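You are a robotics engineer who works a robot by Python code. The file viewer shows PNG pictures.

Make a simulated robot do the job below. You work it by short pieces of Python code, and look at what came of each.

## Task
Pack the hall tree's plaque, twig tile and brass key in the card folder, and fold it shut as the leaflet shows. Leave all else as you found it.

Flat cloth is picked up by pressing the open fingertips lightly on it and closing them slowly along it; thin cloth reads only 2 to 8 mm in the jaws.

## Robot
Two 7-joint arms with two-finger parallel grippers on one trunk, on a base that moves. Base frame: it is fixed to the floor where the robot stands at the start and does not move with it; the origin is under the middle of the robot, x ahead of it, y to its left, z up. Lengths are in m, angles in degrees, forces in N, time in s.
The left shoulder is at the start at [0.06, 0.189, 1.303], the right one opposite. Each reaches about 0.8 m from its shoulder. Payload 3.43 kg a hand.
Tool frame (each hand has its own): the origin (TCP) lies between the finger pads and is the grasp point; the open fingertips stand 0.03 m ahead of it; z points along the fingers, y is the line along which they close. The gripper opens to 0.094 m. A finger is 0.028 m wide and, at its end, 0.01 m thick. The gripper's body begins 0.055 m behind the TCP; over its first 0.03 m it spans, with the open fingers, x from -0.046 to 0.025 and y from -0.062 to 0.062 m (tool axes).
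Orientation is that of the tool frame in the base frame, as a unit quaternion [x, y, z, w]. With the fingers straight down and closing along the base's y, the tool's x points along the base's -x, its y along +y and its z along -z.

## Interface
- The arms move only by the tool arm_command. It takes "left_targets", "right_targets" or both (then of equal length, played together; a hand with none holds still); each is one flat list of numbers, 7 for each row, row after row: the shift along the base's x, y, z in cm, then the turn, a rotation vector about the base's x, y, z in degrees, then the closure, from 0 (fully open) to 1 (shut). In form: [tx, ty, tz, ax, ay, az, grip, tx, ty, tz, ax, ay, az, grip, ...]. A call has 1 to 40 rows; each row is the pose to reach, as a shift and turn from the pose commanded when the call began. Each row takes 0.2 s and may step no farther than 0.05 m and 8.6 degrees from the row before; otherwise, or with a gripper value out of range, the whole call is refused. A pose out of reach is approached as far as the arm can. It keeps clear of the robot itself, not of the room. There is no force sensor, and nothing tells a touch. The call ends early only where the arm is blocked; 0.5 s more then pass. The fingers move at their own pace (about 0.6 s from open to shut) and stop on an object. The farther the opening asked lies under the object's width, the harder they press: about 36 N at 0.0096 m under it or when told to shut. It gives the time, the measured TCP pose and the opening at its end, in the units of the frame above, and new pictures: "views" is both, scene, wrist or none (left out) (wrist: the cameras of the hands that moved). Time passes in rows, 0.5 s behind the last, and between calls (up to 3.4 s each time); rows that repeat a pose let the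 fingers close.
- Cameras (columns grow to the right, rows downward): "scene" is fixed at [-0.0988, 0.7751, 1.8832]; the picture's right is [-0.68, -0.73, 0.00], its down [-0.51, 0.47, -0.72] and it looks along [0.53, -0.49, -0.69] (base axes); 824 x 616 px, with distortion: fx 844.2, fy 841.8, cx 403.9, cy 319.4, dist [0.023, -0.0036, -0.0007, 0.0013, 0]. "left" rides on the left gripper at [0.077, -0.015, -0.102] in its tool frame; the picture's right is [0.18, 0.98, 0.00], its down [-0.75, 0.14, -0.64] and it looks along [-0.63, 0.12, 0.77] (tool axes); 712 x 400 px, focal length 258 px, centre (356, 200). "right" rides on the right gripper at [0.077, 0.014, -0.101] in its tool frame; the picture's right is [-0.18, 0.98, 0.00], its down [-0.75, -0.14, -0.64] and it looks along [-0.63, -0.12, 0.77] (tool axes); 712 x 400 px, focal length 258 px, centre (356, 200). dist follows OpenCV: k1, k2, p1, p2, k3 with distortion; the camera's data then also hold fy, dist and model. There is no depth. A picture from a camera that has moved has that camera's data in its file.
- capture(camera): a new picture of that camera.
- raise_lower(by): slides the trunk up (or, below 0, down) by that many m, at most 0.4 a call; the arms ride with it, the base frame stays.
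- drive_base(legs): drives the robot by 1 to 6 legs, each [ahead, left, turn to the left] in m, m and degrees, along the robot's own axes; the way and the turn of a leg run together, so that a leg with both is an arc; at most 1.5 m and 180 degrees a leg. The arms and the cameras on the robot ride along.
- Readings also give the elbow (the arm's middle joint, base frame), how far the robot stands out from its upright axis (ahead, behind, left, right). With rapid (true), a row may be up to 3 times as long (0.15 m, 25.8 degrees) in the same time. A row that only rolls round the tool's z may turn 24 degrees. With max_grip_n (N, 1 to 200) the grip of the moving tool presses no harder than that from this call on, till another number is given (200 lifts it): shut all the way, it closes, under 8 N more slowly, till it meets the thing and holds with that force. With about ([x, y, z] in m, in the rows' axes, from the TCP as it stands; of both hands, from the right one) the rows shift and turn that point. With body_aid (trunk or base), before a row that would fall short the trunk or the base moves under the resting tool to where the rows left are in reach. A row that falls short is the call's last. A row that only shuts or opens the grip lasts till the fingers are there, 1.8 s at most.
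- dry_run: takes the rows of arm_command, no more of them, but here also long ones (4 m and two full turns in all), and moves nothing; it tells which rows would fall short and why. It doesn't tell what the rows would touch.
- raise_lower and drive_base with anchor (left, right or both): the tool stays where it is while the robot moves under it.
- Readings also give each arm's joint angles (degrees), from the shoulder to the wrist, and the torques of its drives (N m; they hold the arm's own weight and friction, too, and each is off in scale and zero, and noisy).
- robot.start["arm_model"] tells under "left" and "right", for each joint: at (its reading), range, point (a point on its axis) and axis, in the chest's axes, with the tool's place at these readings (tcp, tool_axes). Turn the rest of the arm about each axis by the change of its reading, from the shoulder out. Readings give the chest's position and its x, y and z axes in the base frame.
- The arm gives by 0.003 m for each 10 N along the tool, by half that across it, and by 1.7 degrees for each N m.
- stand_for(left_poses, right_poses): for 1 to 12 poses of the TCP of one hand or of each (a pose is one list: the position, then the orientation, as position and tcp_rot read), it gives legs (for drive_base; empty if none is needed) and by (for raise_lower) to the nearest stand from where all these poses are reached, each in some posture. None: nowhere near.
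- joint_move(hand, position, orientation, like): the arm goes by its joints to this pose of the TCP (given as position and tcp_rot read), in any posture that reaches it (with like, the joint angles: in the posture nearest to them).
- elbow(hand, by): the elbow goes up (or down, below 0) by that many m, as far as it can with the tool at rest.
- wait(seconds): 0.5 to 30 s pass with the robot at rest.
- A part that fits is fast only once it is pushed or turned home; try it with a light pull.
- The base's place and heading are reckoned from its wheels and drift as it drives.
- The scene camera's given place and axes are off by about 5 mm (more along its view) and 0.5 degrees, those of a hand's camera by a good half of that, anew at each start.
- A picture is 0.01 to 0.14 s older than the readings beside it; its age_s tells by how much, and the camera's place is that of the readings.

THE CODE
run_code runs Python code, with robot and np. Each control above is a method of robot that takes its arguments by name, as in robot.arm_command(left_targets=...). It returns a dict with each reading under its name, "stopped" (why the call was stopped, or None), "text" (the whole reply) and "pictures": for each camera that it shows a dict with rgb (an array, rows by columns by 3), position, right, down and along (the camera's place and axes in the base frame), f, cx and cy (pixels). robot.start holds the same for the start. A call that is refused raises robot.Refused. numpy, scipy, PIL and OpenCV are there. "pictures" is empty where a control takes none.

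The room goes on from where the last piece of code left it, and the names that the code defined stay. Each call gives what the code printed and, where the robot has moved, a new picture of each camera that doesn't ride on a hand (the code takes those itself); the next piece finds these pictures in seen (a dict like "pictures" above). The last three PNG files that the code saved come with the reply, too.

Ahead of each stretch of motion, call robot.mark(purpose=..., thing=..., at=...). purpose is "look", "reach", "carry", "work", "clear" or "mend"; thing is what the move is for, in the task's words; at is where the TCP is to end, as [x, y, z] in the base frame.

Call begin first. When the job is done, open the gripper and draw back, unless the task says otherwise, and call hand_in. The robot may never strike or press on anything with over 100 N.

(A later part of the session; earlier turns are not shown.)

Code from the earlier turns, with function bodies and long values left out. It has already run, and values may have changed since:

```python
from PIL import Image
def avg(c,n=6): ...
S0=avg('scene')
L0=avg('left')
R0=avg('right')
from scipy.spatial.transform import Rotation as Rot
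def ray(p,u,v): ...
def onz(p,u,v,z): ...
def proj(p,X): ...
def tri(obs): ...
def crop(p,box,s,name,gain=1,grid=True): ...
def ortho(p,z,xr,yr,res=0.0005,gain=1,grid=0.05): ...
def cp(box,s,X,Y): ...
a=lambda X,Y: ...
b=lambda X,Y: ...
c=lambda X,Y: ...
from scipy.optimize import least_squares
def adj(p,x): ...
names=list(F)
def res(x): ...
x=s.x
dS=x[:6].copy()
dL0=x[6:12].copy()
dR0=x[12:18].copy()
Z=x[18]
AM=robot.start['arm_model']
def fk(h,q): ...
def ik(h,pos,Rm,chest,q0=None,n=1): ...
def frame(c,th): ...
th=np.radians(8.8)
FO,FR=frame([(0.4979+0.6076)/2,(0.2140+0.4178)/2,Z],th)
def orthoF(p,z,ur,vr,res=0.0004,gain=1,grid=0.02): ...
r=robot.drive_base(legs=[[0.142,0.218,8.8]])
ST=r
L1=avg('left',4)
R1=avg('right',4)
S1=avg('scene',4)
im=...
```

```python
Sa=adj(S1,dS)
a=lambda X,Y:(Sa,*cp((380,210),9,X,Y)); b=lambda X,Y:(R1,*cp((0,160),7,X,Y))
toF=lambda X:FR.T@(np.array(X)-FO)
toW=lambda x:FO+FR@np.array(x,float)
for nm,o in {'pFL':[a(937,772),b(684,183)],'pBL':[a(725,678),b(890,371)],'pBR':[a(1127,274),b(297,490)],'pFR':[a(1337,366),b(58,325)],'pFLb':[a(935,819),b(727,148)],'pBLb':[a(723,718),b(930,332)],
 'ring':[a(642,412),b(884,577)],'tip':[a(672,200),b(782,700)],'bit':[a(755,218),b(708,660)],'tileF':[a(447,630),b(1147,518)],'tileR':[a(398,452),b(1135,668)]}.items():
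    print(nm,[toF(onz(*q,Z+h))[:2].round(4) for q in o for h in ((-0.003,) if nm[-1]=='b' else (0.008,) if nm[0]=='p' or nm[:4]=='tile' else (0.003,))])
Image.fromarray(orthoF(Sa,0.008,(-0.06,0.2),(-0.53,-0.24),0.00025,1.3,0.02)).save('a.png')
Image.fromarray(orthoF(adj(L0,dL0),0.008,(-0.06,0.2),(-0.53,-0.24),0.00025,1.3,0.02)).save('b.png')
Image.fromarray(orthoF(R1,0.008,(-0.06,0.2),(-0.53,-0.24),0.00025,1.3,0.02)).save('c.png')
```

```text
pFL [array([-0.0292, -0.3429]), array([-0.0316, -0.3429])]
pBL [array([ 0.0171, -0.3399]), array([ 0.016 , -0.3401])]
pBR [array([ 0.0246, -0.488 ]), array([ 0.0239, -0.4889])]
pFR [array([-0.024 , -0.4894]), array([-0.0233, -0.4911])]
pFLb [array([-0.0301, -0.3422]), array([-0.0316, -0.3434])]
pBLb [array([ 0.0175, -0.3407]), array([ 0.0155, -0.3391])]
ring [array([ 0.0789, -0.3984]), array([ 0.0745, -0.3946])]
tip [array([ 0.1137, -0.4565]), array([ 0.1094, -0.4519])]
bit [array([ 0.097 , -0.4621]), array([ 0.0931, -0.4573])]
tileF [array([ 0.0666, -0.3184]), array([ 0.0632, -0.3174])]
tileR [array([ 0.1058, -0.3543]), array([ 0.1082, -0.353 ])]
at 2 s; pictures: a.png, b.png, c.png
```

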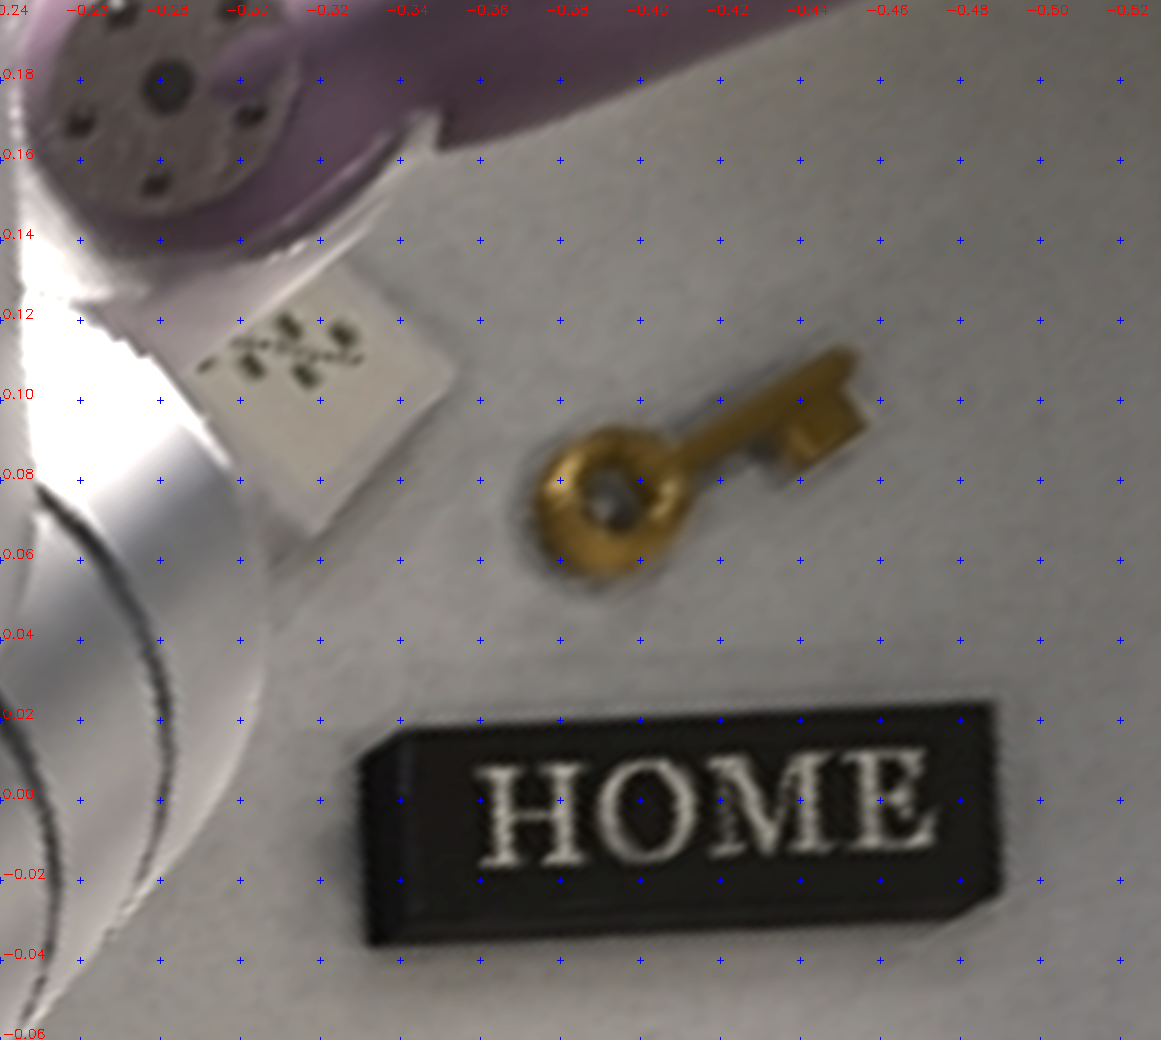

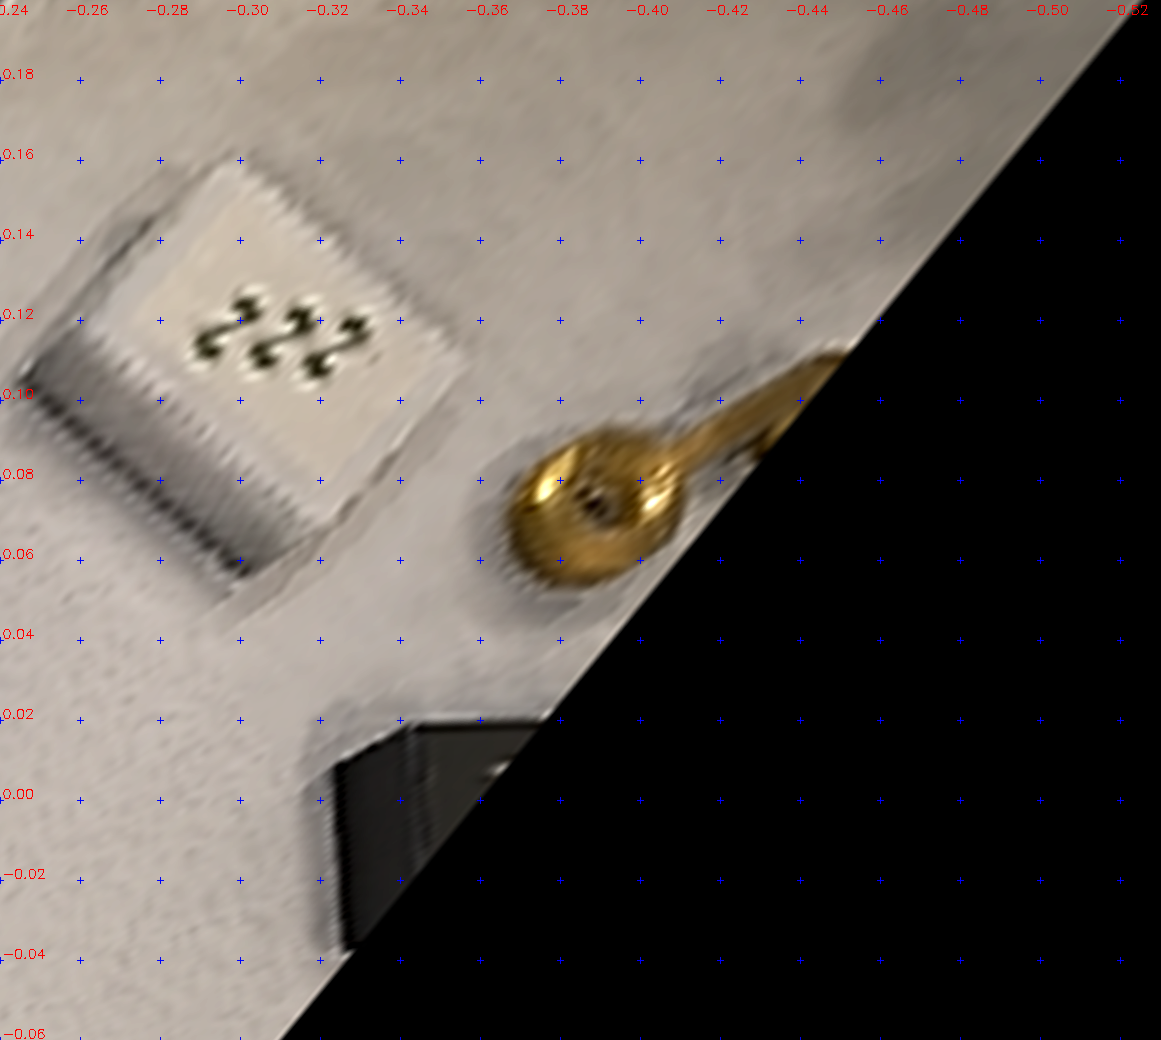

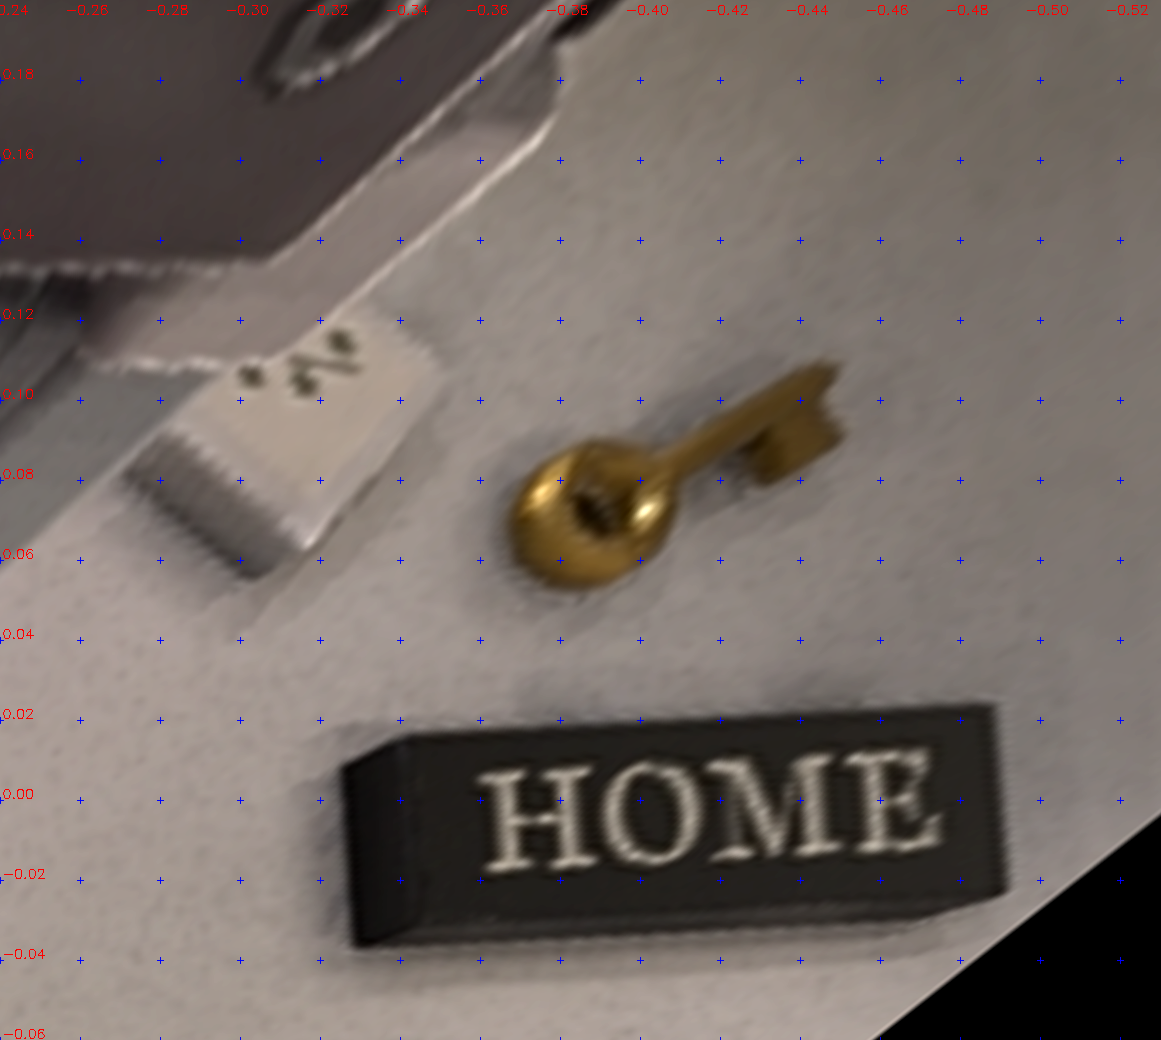

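```python
from scipy.spatial.transform import Slerp
RD=np.array([[-1,0,0],[0,1,0],[0,0,-1.]])
def ori(yaw=0,pitch=0,roll=0):
    # pitch>0: fingers swing toward +u ; roll>0: fingers swing toward +v ; yaw about the hand's axis first
    return FR@Rot.from_euler('x',roll,degrees=True).as_matrix()@Rot.from_euler('y',-pitch,degrees=True).as_matrix()@Rot.from_euler('z',yaw,degrees=True).as_matrix()@RD
def G(w): return float(np.clip(1-w/0.094,0,1))
def at(x,R,w,off=(0,0,0.03)):
    # pose with the tool point 'off' at folder coords x
    return (toW(x)-R@np.array(off,float),R,G(w))
def meas(r,h): return np.array(r[h+'_position']),Rot.from_quat(r[h+'_tcp_rot']).as_matrix()
CMD={h:(*meas(ST,h),0.0) for h in ('left','right')}
def ang(A,B): return np.degrees(Rot.from_matrix(B@A.T).magnitude())
def lerp(a,b,t):
    rv=Rot.from_matrix(b[1]@a[1].T).as_rotvec()
    return (a[0]+(b[0]-a[0])*t,Rot.from_rotvec(rv*t).as_matrix()@a[1],a[2]+(b[2]-a[2])*t)
def flow(start,wps,v=0.04,w=7.5,blend=0.03,n=None,ease=True):
    P=[start]+list(wps); Q=[P[0]]
    for i in range(1,len(P)-1):
        d0=np.linalg.norm(P[i][0]-P[i-1][0]); d1=np.linalg.norm(P[i+1][0]-P[i][0])
        if blend>0 and d0>1e-5 and d1>1e-5:
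            A=lerp(P[i],P[i-1],min(0.5,blend/d0)); B=lerp(P[i],P[i+1],min(0.5,blend/d1))
            for t in np.linspace(0,1,9): Q.append(lerp(lerp(A,P[i],t),lerp(P[i],B,t),t))
        else: Q.append(P[i])
    Q.append(P[-1])
    c=np.r_[0,np.cumsum([max(np.linalg.norm(b[0]-a[0])/v,ang(a[1],b[1])/w,1e-6) for a,b in zip(Q,Q[1:])])]
    T=c[-1]
    N=n or int(np.ceil(T))+(2 if ease else 0); N=max(N,1)
    wt=np.ones(N)
    if ease and N>=4: wt[0]=0.5; wt[-1]=0.3; wt[-2]=0.7
    s=np.cumsum(wt)/wt.sum()*T
    out=[]
    for t in s:
        i=min(np.searchsorted(c,t-1e-9),len(c)-1); i=max(i,1)
        out.append(lerp(Q[i-1],Q[i],min(1,(t-c[i-1])/(c[i]-c[i-1]))))
    return out
def enc(h,rows,base=None):
    b=base or CMD[h]; o=[]
    for p,R,g in rows: o+=list((p-b[0])*100)+list(np.degrees(Rot.from_matrix(R@b[1].T).as_rotvec()))+[float(np.clip(g,0,1))]
    return [round(float(x),4) for x in o]
LOG=[]
def show(r):
    for h in ('left','right'):
        p,R=meas(r,h); e=FR.T@(p-CMD[h][0])*1000
        print(h,'tip',(toF(p+R@[0,0,0.03])*1000).round(1),'err',e.round(1),'aerr',np.degrees(FR.T@Rot.from_matrix(R@CMD[h][1].T).as_rotvec()).round(1),'w',r[h+'_width'],'q',r[h+'_joint angles'],'tq',r[h+'_joint torques'])
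    if r['stopped']: print('STOPPED',r['stopped'])
def go(left=None,right=None,quiet=False,**kw):
    global ST
    n=max(len(left or []),len(right or []))
    rows={h:(x+[x[-1]]*(n-len(x))) for h,x in (('left',left),('right',right)) if x}
    for i in range(0,n,40):
        r=robot.arm_command(**{h+'_targets':enc(h,x[i:i+40]) for h,x in rows.items()},**kw)
        for h,x in rows.items(): CMD[h]=x[i:i+40][-1]
        ST=r; LOG.append(r['text'])
        if r['stopped']: print(r['text']); break
    if not quiet: show(r)
    return r
def dry(left=None,right=None):
    n=max(len(left or []),len(right or []))
    rows={h:(x+[x[-1]]*(n-len(x))) for h,x in (('left',left),('right',right)) if x}
    k=int(np.ceil(n/40))
    r=robot.dry_run(**{h+'_targets':enc(h,x[::-1][::k][::-1]) for h,x in rows.items()}); print(r['text']); return r
def snap(c,n=3):
    p=avg(c,n)
    if c!='scene': p['tcp']=meas(ST,c); p['hand']=c; p['w']=ST[c+'_width']
    return p
def save(p,name,s=2,gain=1.1):
    a=np.clip(p['rgb'].astype(float)*gain,0,255).astype(np.uint8); im=Image.fromarray(a)
    if 'dist' not in p: im=im.rotate(180)
    im.resize((int(im.width*s),int(im.height*s)),Image.LANCZOS).save(name)
for p,h in ((L1,'left'),(R1,'right')): p['tcp']=meas(ST,h); p['hand']=h
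for p,h in ((L0,'left'),(R0,'right')): p['tcp']=meas(robot.start,h); p['hand']=h
tR=at((-0.004,-0.416,0.06),ori(92.9),0.072)
tL=at((-0.02,0.25,0.11),ori(0),0.094)
rr=flow(CMD['right'],[lerp(CMD['right'],tR,0.85)[:1]+lerp(CMD['right'],tR,0.95)[1:],tR],v=0.045,w=8)
ll=flow(CMD['left'],[tL],n=len(rr))
print(len(rr)); _=dry(ll,rr)
```

```text
15
every row is in reach
at 2 s; pictures: scene
```

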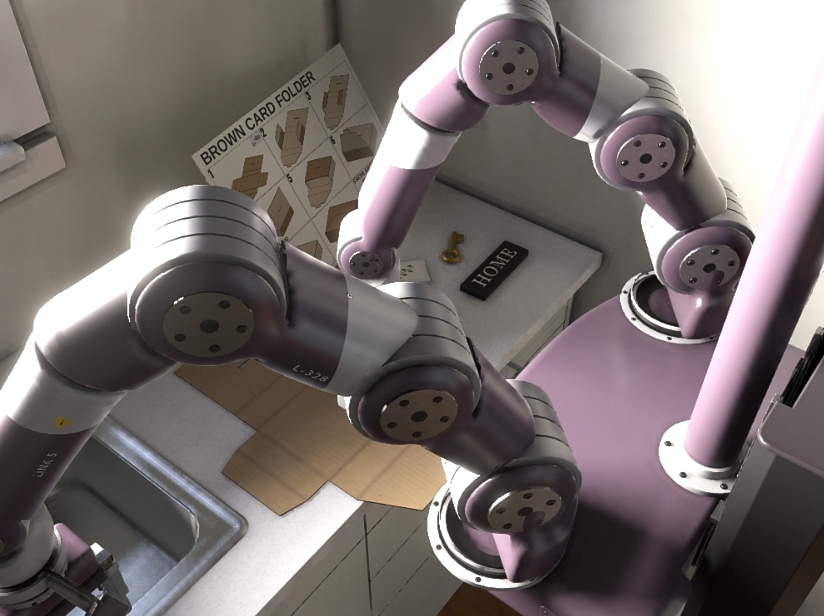

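```python
robot.mark(purpose='reach',thing='plaque',at=list(tR[0]))
go(ll,rr)
L2=snap('left'); R2=snap('right')
save(L2,'a.png'); save(R2,'b.png')
Image.fromarray(orthoF(R2,0.008,(-0.06,0.2),(-0.53,-0.24),0.00025,1.3,0.02)).save('c.png')
```

```text
left tip [-22.8 247.  111.1] err [-2.7 -3.   1.1] aerr [0.  0.1 0.3] w 0.0939 q [13.7, 37.3, 14.0, 109.2, 0.2, 19.6, -13.9] tq [-0.17, -12.56, -7.06, -1.66, 0.0, -0.03, 0.02]
right tip [  -6.1 -419.2   61.4] err [-2.2 -3.2  1.4] aerr [ 0.1 -0.1 -0.3] w 0.0727 q [28.8, 51.4, 11.4, 93.7, 0.4, 23.4, -121.7] tq [-1.33, -14.74, -7.39, -2.65, 0.18, -0.05, -0.07]
at 7 s; pictures: scene, a.png, b.png, c.png
```

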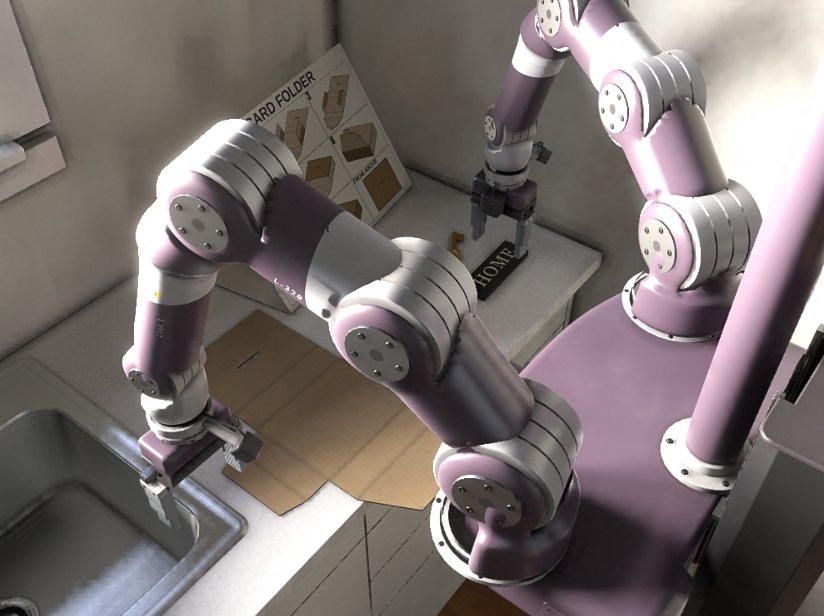

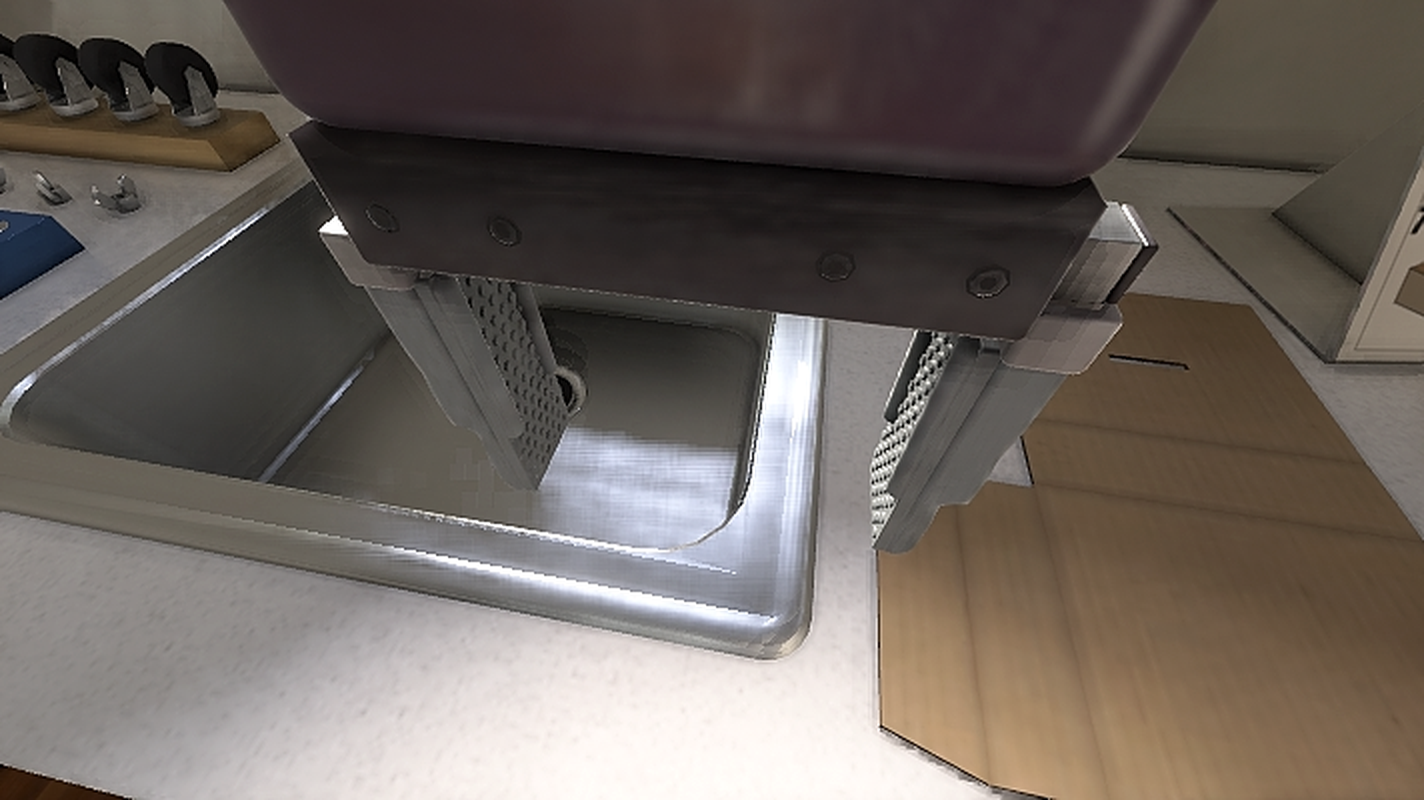

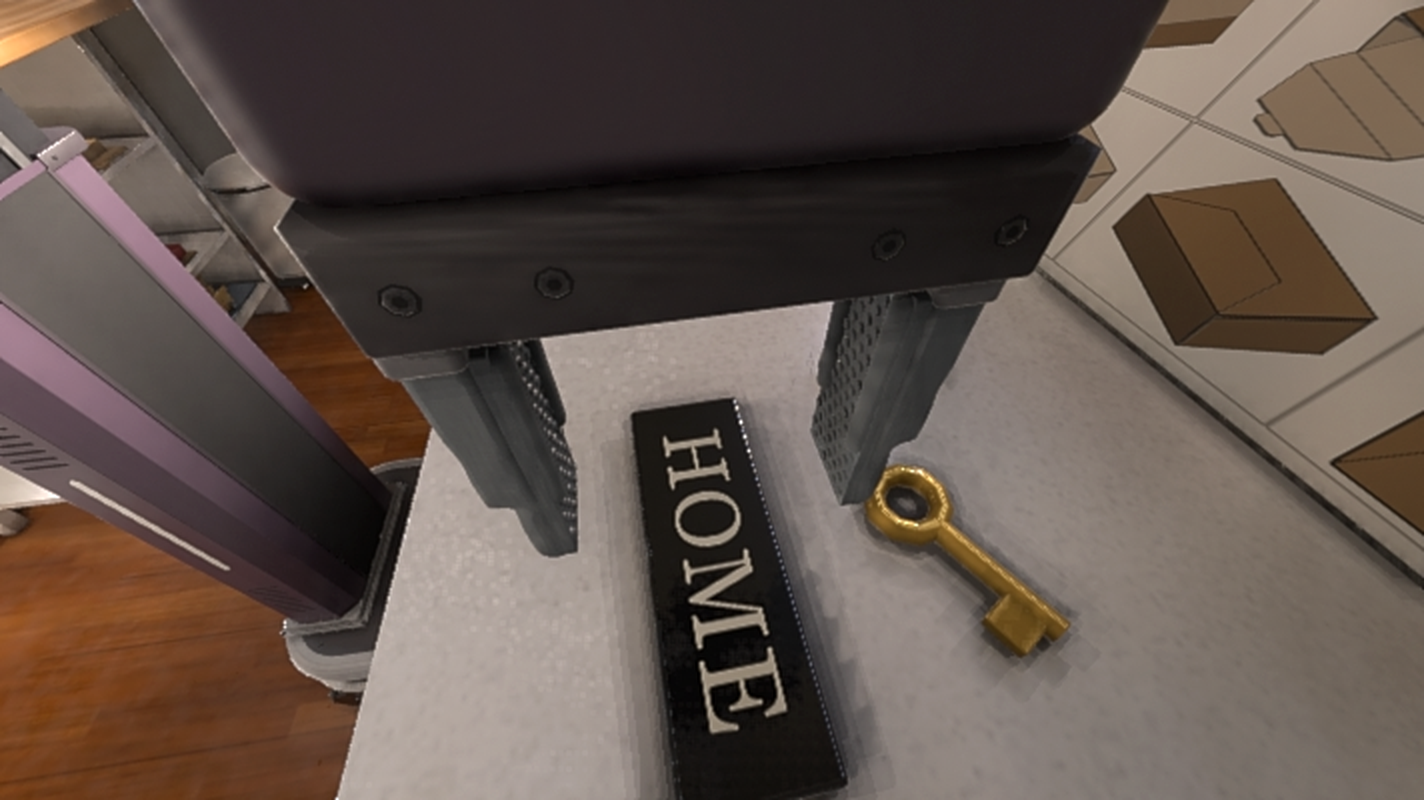

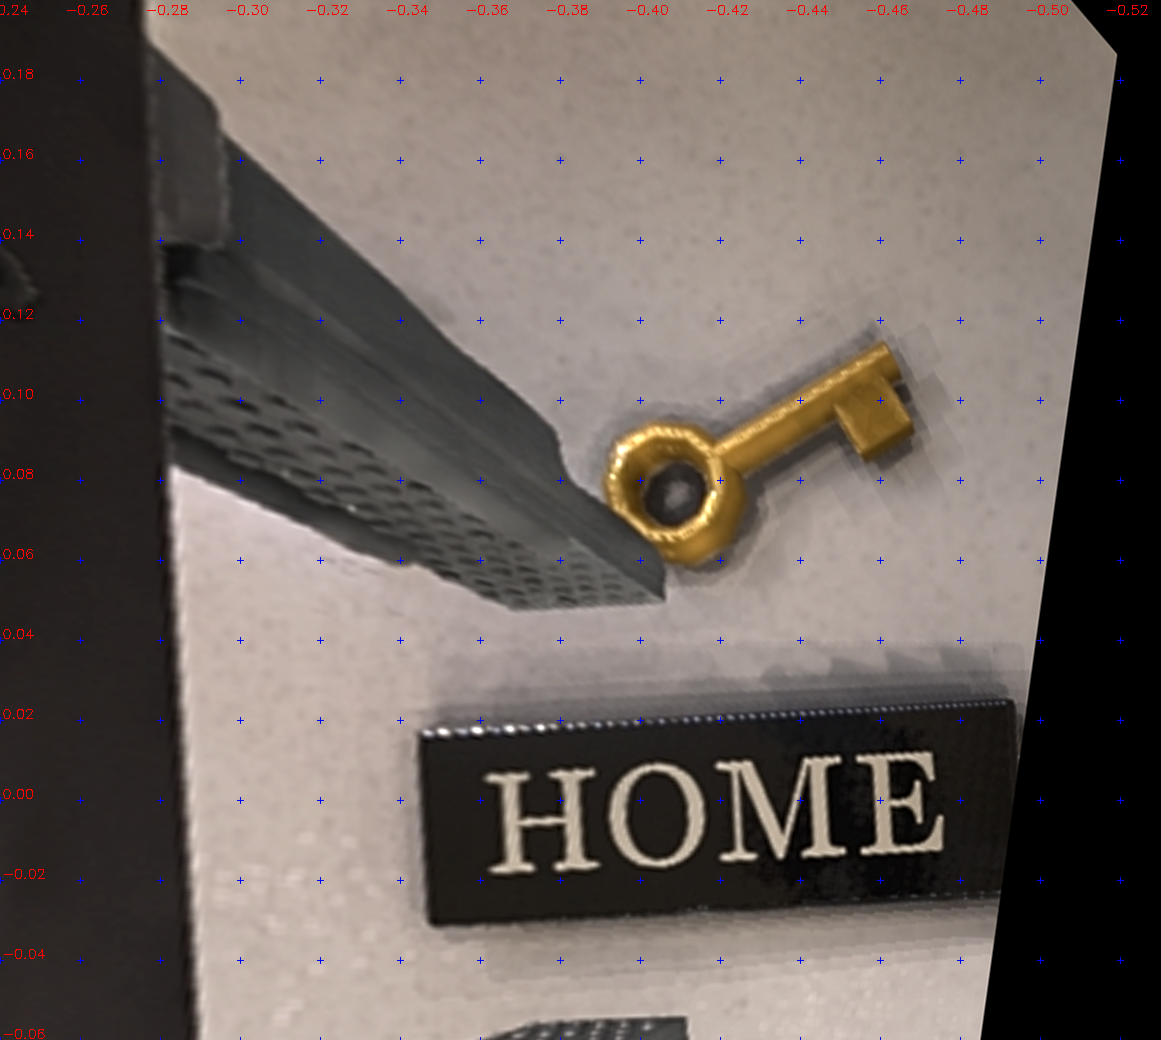

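```python
def sync(h):
    p,R=meas(ST,h); CMD[h]=(p,R,CMD[h][2])
sync('left'); sync('right')
g0=at((-0.0035,-0.418,-0.003),ori(92.9),0.068)
robot.mark(purpose='reach',thing='plaque',at=list(g0[0]))
rr=flow(CMD['right'],[g0],v=0.025)
rr+=[(g0[0],g0[1],1.0)]
r=go(right=rr,max_grip_n=20)
if 0.04<r['right_width']<0.052:
    t=at((0.040,-0.001,0.03),ori(90),0)
    robot.mark(purpose='carry',thing='plaque',at=list(t[0]))
    go(right=flow(CMD['right'],[at((-0.0035,-0.418,0.05),ori(92.9),0),at((0.038,-0.03,0.05),ori(90),0),t],v=0.045))
L3=snap('left'); R3=snap('right'); S3=snap('scene')
save(R3,'a.png')
Image.fromarray(orthoF(R3,-0.003,(-0.22,0.27),(-0.2,0.2),0.0004,1.2,0.05)).save('b.png')
Image.fromarray(orthoF(L3,-0.003,(-0.22,0.27),(-0.2,0.2),0.0004,1.2,0.05)).save('c.png')
```

```text
left tip [-22.8 247.2 110.9] err [-0.1  0.3 -0.2] aerr [-0.1  0.   0. ] w 0.0939 q [13.7, 37.4, 13.9, 109.0, 0.1, 19.7, -13.9] tq [-0.34, -12.99, -7.39, -1.41, 0.0, -0.04, 0.03]
right tip [-1.300e+00 -4.169e+02  1.000e-01] err [2.2 1.1 3.1] aerr [0.  0.  0.5] w 0.0491 q [28.2, 61.1, 13.0, 86.6, 0.1, 19.2, -121.4] tq [-1.53, -12.71, -5.57, -1.59, 0.27, -0.28, -0.07]
left tip [-22.8 248.6 111.3] err [-0.1  1.6  0.2] aerr [-0.1  0.   0. ] w 0.0939 q [13.8, 37.3, 13.9, 109.2, 0.2, 19.6, -13.9] tq [-0.36, -12.41, -7.44, -1.95, 0.03, -0.04, 0.05]
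right tip [41.3 -0.7 30.3] err [1.5 0.5 0.3] aerr [-0.2  0.3  0.2] w 0.0491 q [-27.2, 62.2, 10.2, 76.8, 0.0, 31.0, -62.8] tq [-1.22, -16.29, -8.41, -3.62, 0.15, 0.0, -0.04]
at 13 s; pictures: scene, a.png, b.png, c.png
```

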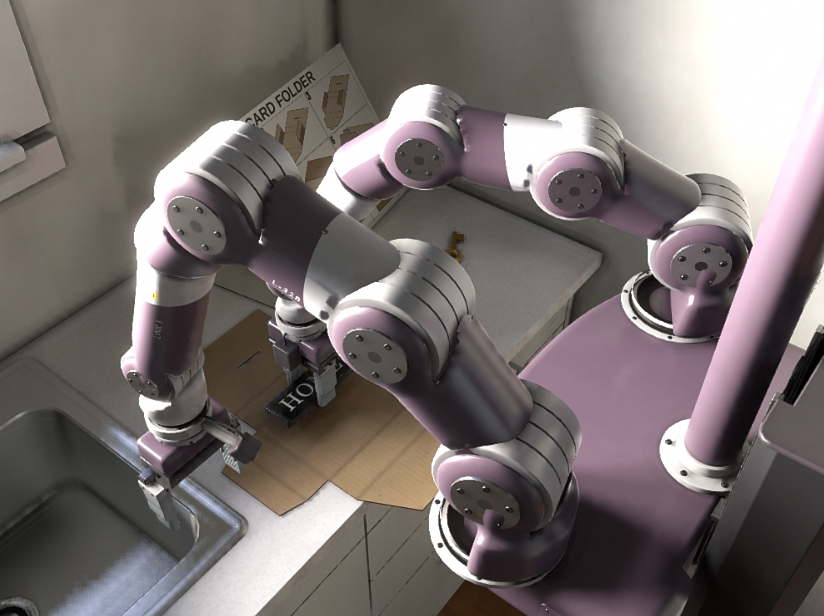

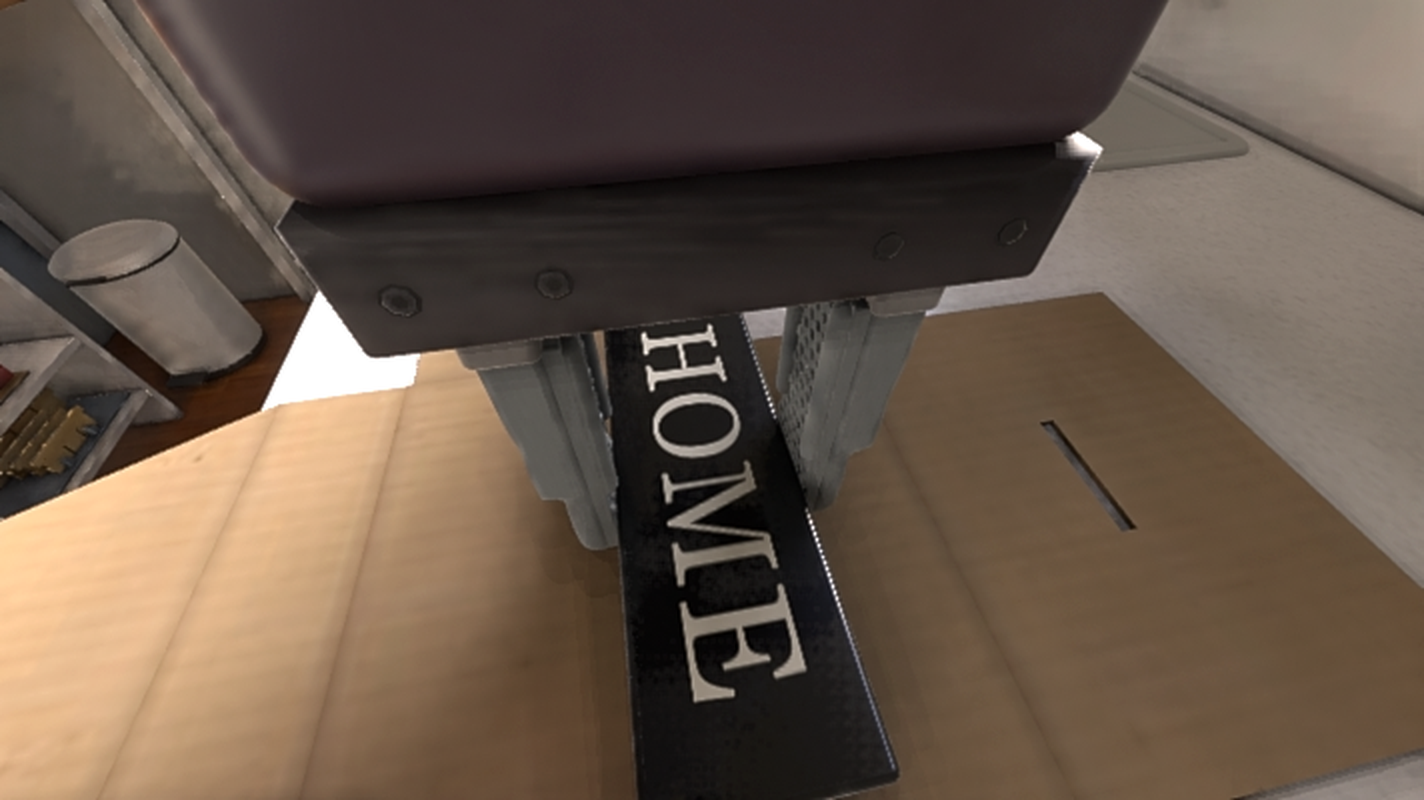

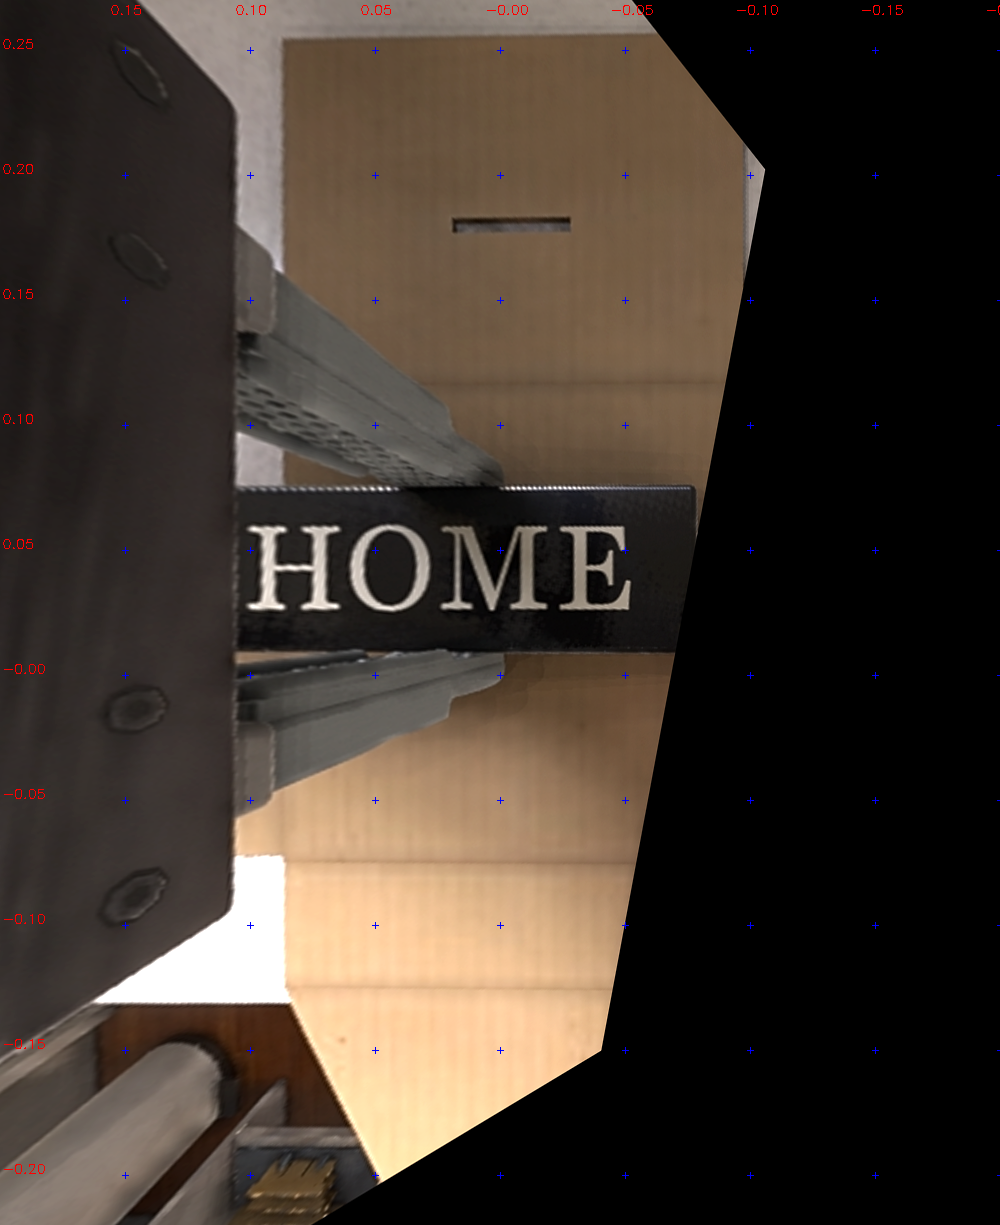

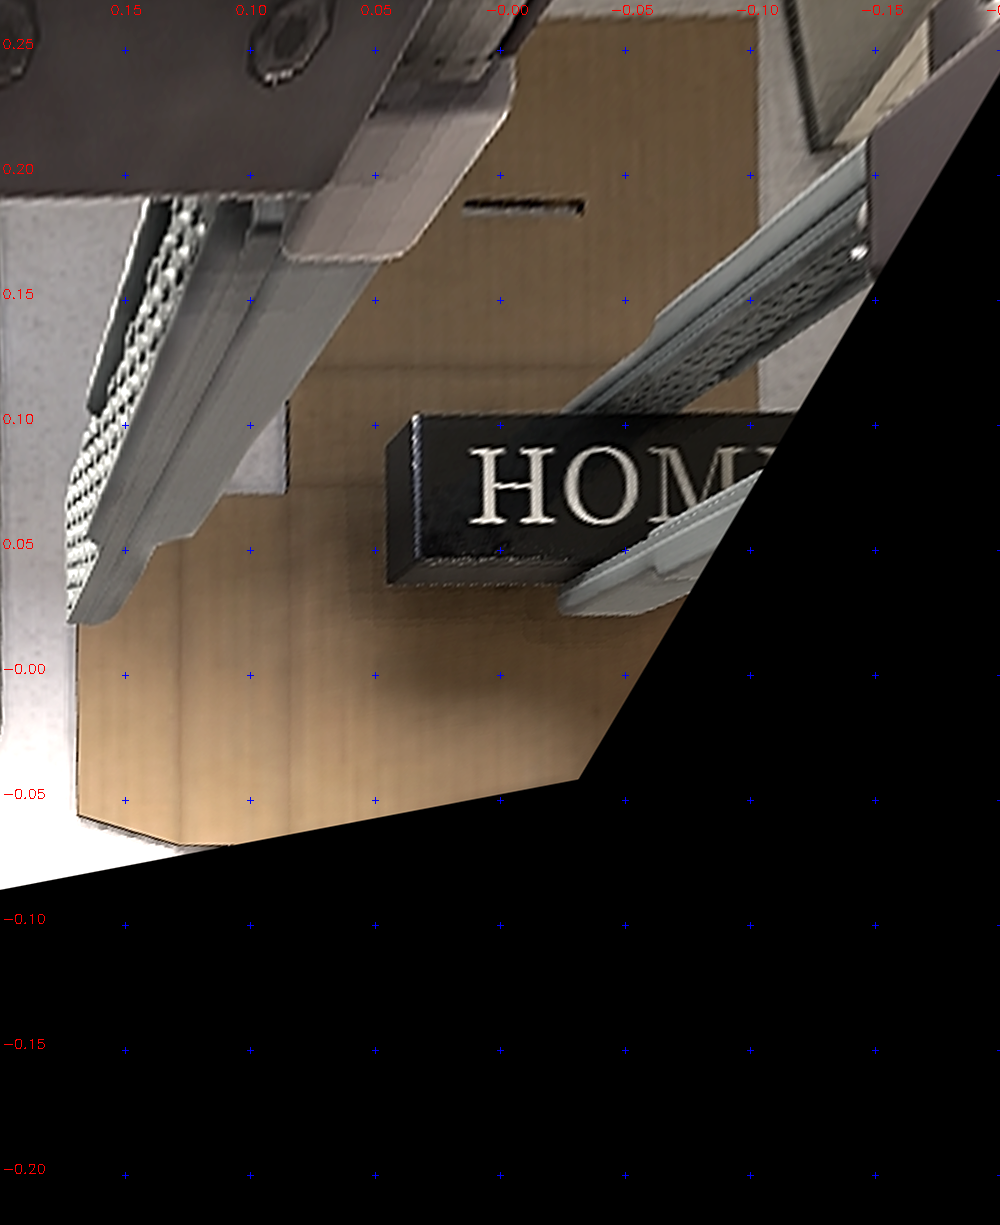

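```python
from scipy.ndimage import map_coordinates, gaussian_filter1d
D0=dict(a=0.0712,b=0.0912,sa=0.0692,w=0.134,e=0.174,ea=0.0565,k=0.117,l=0.253,f=0.120,g=0.201,gb=0.0505,t=0.220,lb=0.0912,s0=0.177,s1=0.183,sb=0.0232,th=0.0025)
def segs(D):
    d=type('D',(),D); S=[]
    # (p0,p1,type,outward normal)
    for u in (d.a,-d.a,d.k,-d.f): S.append(((u,-0.085),(u,0.085),'c',None))
    for s in (1,-1):
        for v in (d.b,d.w): S.append(((-0.062,s*v),(0.062,s*v),'c',None))
        S.append(((-0.052,s*d.e),(0.052,s*d.e),'e',(0,s)))
        S.append(((0.078,s*d.lb),(0.247,s*d.lb),'e',(0,s)))
        S.append(((-0.078,s*d.lb),(-0.116,s*d.lb),'e',(0,s)))
        for q in (1,-1): S.append(((q*d.sa,s*0.097),(q*d.sa,s*0.13),'e',(q,0)))
        S.append(((-d.g,s*0.028),(-d.g,s*0.046),'e',(-1,0)))
    S.append(((d.l,-0.085),(d.l,0.085),'e',(1,0)))
    S.append(((-d.t,-0.013),(-d.t,0.013),'e',(-1,0)))
    return S
def he(p,x):
    # hand-eye correction x (tool axes)
    R=p['tcp'][1]; return adj(p,np.r_[R@x[:3],R@x[3:6]])
def brown(a): return (a[...,0]-a[...,2])/(a.sum(-1)+15)
def findedges(p,O,R,D,rad=4):
    img=p['rgb'].astype(float); out=[]; cam=R.T@(p['position']-O)
    for si,(a,b,ty,nn) in enumerate(segs(D)):
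        a=np.r_[a,0];b=np.r_[b,0]; N=max(2,int(np.linalg.norm(b-a)/0.012))
        for t in (np.arange(N)+.5)/N:
            X=a+(b-a)*t; dX=(b-a)/np.linalg.norm(b-a)*0.004
            if (O+R@X-p['position'])@p['along']<0.03: continue
            uv=proj(p,O+(R@np.array([X-dX,X,X+dX]).T).T)
            if not(8<uv[1,0]<img.shape[1]-8 and 8<uv[1,1]<img.shape[0]-8): continue
            tg=uv[2]-uv[0]; n=np.array([-tg[1],tg[0]])/np.linalg.norm(tg)
            if ty=='e':
                if (proj(p,O+R@(X+0.003*np.r_[nn,0]))[0]-uv[1])@n<0: n=-n
            s=np.arange(-rad-3,rad+3.01,0.25)
            pts=uv[1]+s[:,None,None]*n+np.linspace(-.5,.5,9)[None,:,None]*tg
            pr=np.stack([map_coordinates(img[...,c],[pts[...,1],pts[...,0]],order=1) for c in range(3)],-1)
            B=brown(pr); pr=pr.mean(1); lum=pr.mean(-1); br=brown(pr)
            if ty=='c':
                if B.min()<0.09: continue
                l=gaussian_filter1d(lum-np.polyval(np.polyfit(s,lum,1),s),4); i=l[8:-8].argmin()+8
                if -l[i]/lum.mean()<0.015 or i in(8,len(s)-9): continue
                out.append((si,t,uv[1]+s[i]*n,0,0.5))
            else:
                if B[:4].min()<0.09: continue
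                facing=(cam-X)[:2]@np.array(nn)/cam[2]
                if facing<-0.03:
                    if br[-4:].mean()>0.075 or lum[-4:].mean()<70: continue
                    c=pr[:,2]; gr=np.abs(gaussian_filter1d(c,2,order=1)); i=gr[8:-8].argmax()+8
                    if i in(8,len(s)-9): continue
                    out.append((si,t,uv[1]+s[i]*n,0,0.4))
                elif facing>0.25:
                    l=gaussian_filter1d(pr[:,0],1.5); i=l[8:-8].argmin()+8
                    if l[i]>0.85*min(l[:4].mean(),l[-4:].mean()) or i in(8,len(s)-9): continue
                    out.append((si,t,uv[1]+s[i]*n,0.5,0.5))
    return out
VW=[('L0',L0,0),('R0',R0,0),('S0',S0,0),('L1',L1,1),('R1',R1,1),('L2',L2,1),('L3',L3,1),('R3',R3,1),('S3',S3,0)]
keys=list(D0)
def unpack(x):
    D=dict(zip(keys,np.array([D0[k] for k in keys])+x[26:26+len(keys)]))
    O0=FO0+[x[18],x[19],x[20]]; R0_=Rot.from_euler('z',th+x[21]).as_matrix()
    O1=O0+[x[22],x[23],x[24]]; R1_=Rot.from_euler('z',th+x[21]+x[25]).as_matrix()
    return D,[(O0,R0_),(O1,R1_)]
FO0=FO.copy()
def cam_of(p,x,j):
    if 'hand' not in p: return adj(p,x[:6])
    q=he(p,x[6:12] if p['hand']=='left' else x[12:18]); k=26+len(keys)+6*j
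    return adj(q,x[k:k+6])
xx=np.zeros(26+len(keys)+6*len(VW)); xx[:6]=dS; xx[22:24]=(FR@[0,-0.003,0])[:2]
for it in range(3):
    D,FF=unpack(xx)
    E=[findedges(cam_of(p,xx,j),*FF[f],D,rad=5 if it==0 else 3) for j,(n,p,f) in enumerate(VW)]
    def res(x,split=False):
        D,FF=unpack(x); S=segs(D); r=[]
        for j,((n,p,f),e) in enumerate(zip(VW,E)):
            if not e: r.append(np.zeros(0)); continue
            q=cam_of(p,x,j); O,R=FF[f]
            A=np.array([np.r_[S[k[0]][0],-k[3]*D['th']] for k in e]); B=np.array([np.r_[S[k[0]][1],-k[3]*D['th']] for k in e]); T=np.array([k[1] for k in e])[:,None]
            X=A+(B-A)*T; u0=proj(q,O+X@R.T); u1=proj(q,O+(X+(B-A)*0.02)@R.T); tg=u1-u0; tg/=np.linalg.norm(tg,axis=1)[:,None]
            d=np.array([k[2] for k in e])-u0
            z=(d[:,0]*tg[:,1]-d[:,1]*tg[:,0])/np.array([k[4] for k in e])
            r.append(np.sign(z)*np.sqrt(np.log1p(z*z)))
        if split: return r
        pr=[x[:3]/0.005,x[3:6]/np.radians(.5)]
        for i in(6,12): pr+=[x[i:i+3]/0.002,x[i+3:i+6]/np.radians(.3)]
        pr+=[x[22:24]/0.005,x[24:25]/0.0002,x[25:26]/0.01,x[26:26+len(keys)]/0.004]
        k=26+len(keys); pr+=[(x[k:].reshape(-1,6)/np.r_[[0.0004]*3,[np.radians(0.08)]*3]).ravel()]
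        return np.concatenate(r+pr)
    s=least_squares(res,xx,x_scale=0.002,max_nfev=25); xx=s.x
D,FF=unpack(xx)
print([(v[0],len(e),round(float(np.std(r)),2)) for v,e,r in zip(VW,E,res(xx,True))])
for i in range(3): print(xx[6*i:6*i+3].round(4),np.degrees(xx[6*i+3:6*i+6]).round(2))
print({k:round(v,4) for k,v in D.items()})
print(FF[1][0],toF(FF[1][0]),np.degrees(th+xx[21]+xx[25]),'drift',xx[22:26])
cov=np.linalg.inv(s.jac.T@s.jac); print('sd',np.sqrt(np.diag(cov))[6:26].round(4))
```

```text
[('L0', 73, 0.32), ('R0', 77, 0.3), ('S0', 84, 0.3), ('L1', 76, 0.26), ('R1', 108, 0.35), ('L2', 67, 0.29), ('L3', 50, 0.31), ('R3', 55, 0.35), ('S3', 74, 0.34)]
[-0.0003 -0.0002 -0.0024] [0.28 0.13 0.29]
[-0.     -0.003   0.0006] [-0.16  0.04 -0.04]
[-0.0001 -0.0028 -0.001 ] [-0.05 -0.52 -0.04]
{'a': np.float64(0.0709), 'b': np.float64(0.0916), 'sa': np.float64(0.0686), 'w': np.float64(0.134), 'e': np.float64(0.1739), 'ea': np.float64(0.0565), 'k': np.float64(0.1169), 'l': np.float64(0.2537), 'f': np.float64(0.1205), 'g': np.float64(0.2011), 'gb': np.float64(0.0505), 't': np.float64(0.22), 'lb': np.float64(0.0912), 's0': np.float64(0.177), 's1': np.float64(0.183), 'sb': np.float64(0.0232), 'th': np.float64(0.0017)}
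[0.55435497 0.31128983 0.91224165] [ 0.00088079 -0.00480144  0.00133421] 8.943982488730363 drift [ 1.29120895e-03 -2.14540453e-03 -4.01633993e-06  1.36463834e-03]
sd [0.0009 0.0007 0.0014 0.0016 0.0015 0.0023 0.0006 0.0006 0.0014 0.0011
 0.0012 0.0025 0.0009 0.0008 0.0016 0.0026 0.0008 0.0008 0.0002 0.0017]
at 13 s; pictures: none, as the robot has not moved
```

```python
HE={'left':xx[6:12].copy(),'right':xx[12:18].copy()}
# scene camera expressed in the reckoned frame
def scene_fix(p):
    q=adj(p,xx[:6]); (O0,Ra),(O1,Rb)=FF; T=Rb@Ra.T
    q['position']=O1+T@(q['position']-O0)
    for k in ['right','down','along']: q[k]=T@q[k]
    return q
def fix(p): return he(p,HE[p['hand']]) if 'hand' in p else scene_fix(p)
tileW=toW((0.113,-0.309,0))
FO=np.r_[FF[1][0][:2],0.9127]; FR=FF[1][1].copy()
tl=toF(tileW); print(tl)
sync('right')
t=at((0.0412,0.002,0.0008),ori(90),0)
robot.mark(purpose='carry',thing='plaque',at=list(t[0]))
rr=flow(CMD['right'],[t],v=0.012)+[(t[0],t[1],G(0.062))]
go(right=rr)
h=at((tl[0],tl[1],0.05),ori(48),0.078)
robot.mark(purpose='reach',thing='twig tile',at=list(h[0]))
go(right=flow(CMD['right'],[at((0.0412,0.002,0.06),ori(90),0.064),h],v=0.045))
R4=snap('right'); L4=snap('left')
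save(R4,'a.png')
Image.fromarray(orthoF(fix(R4),0.009,(0.0,0.2),(-0.48,-0.22),0.0002,1.3,0.02)).save('b.png')
Image.fromarray(orthoF(fix(L4),0.011,(-0.1,0.12),(-0.15,0.2),0.0003,1.2,0.02)).save('c.png')
```

```text
[ 0.11135442 -0.30447935 -0.00179256]
left tip [-23.3 253.4 109.6] err [-0.2  1.7  0.3] aerr [-0.1  0.   0. ] w 0.0939 q [13.8, 37.3, 13.9, 109.2, 0.2, 19.6, -13.9] tq [-0.55, -11.94, -7.03, -2.28, 0.0, 0.06, 0.03]
right tip [38.8  2.4 -0.3] err [-2.4  0.4 -1.1] aerr [0.  0.  0.1] w 0.0623 q [-27.0, 66.1, 10.8, 74.2, 0.0, 28.8, -63.1] tq [-0.99, -15.91, -7.76, -3.17, 0.17, 0.03, -0.06]
left tip [-23.9 252.4 109.2] err [-0.8  0.6 -0.1] aerr [-0.1  0.   0. ] w 0.0939 q [13.8, 37.2, 13.9, 109.2, 0.2, 19.6, -13.9] tq [-0.18, -12.51, -7.56, -1.77, 0.02, -0.04, 0.05]
right tip [ 109.9 -305.    51. ] err [-1.5 -0.5  1. ] aerr [-0.1 -0.   0. ] w 0.077 q [10.8, 62.4, 9.1, 71.0, -0.2, 37.4, -58.6] tq [-1.29, -17.34, -8.3, -3.6, 0.2, -0.07, -0.07]
at 18 s; pictures: scene, a.png, b.png, c.png
```

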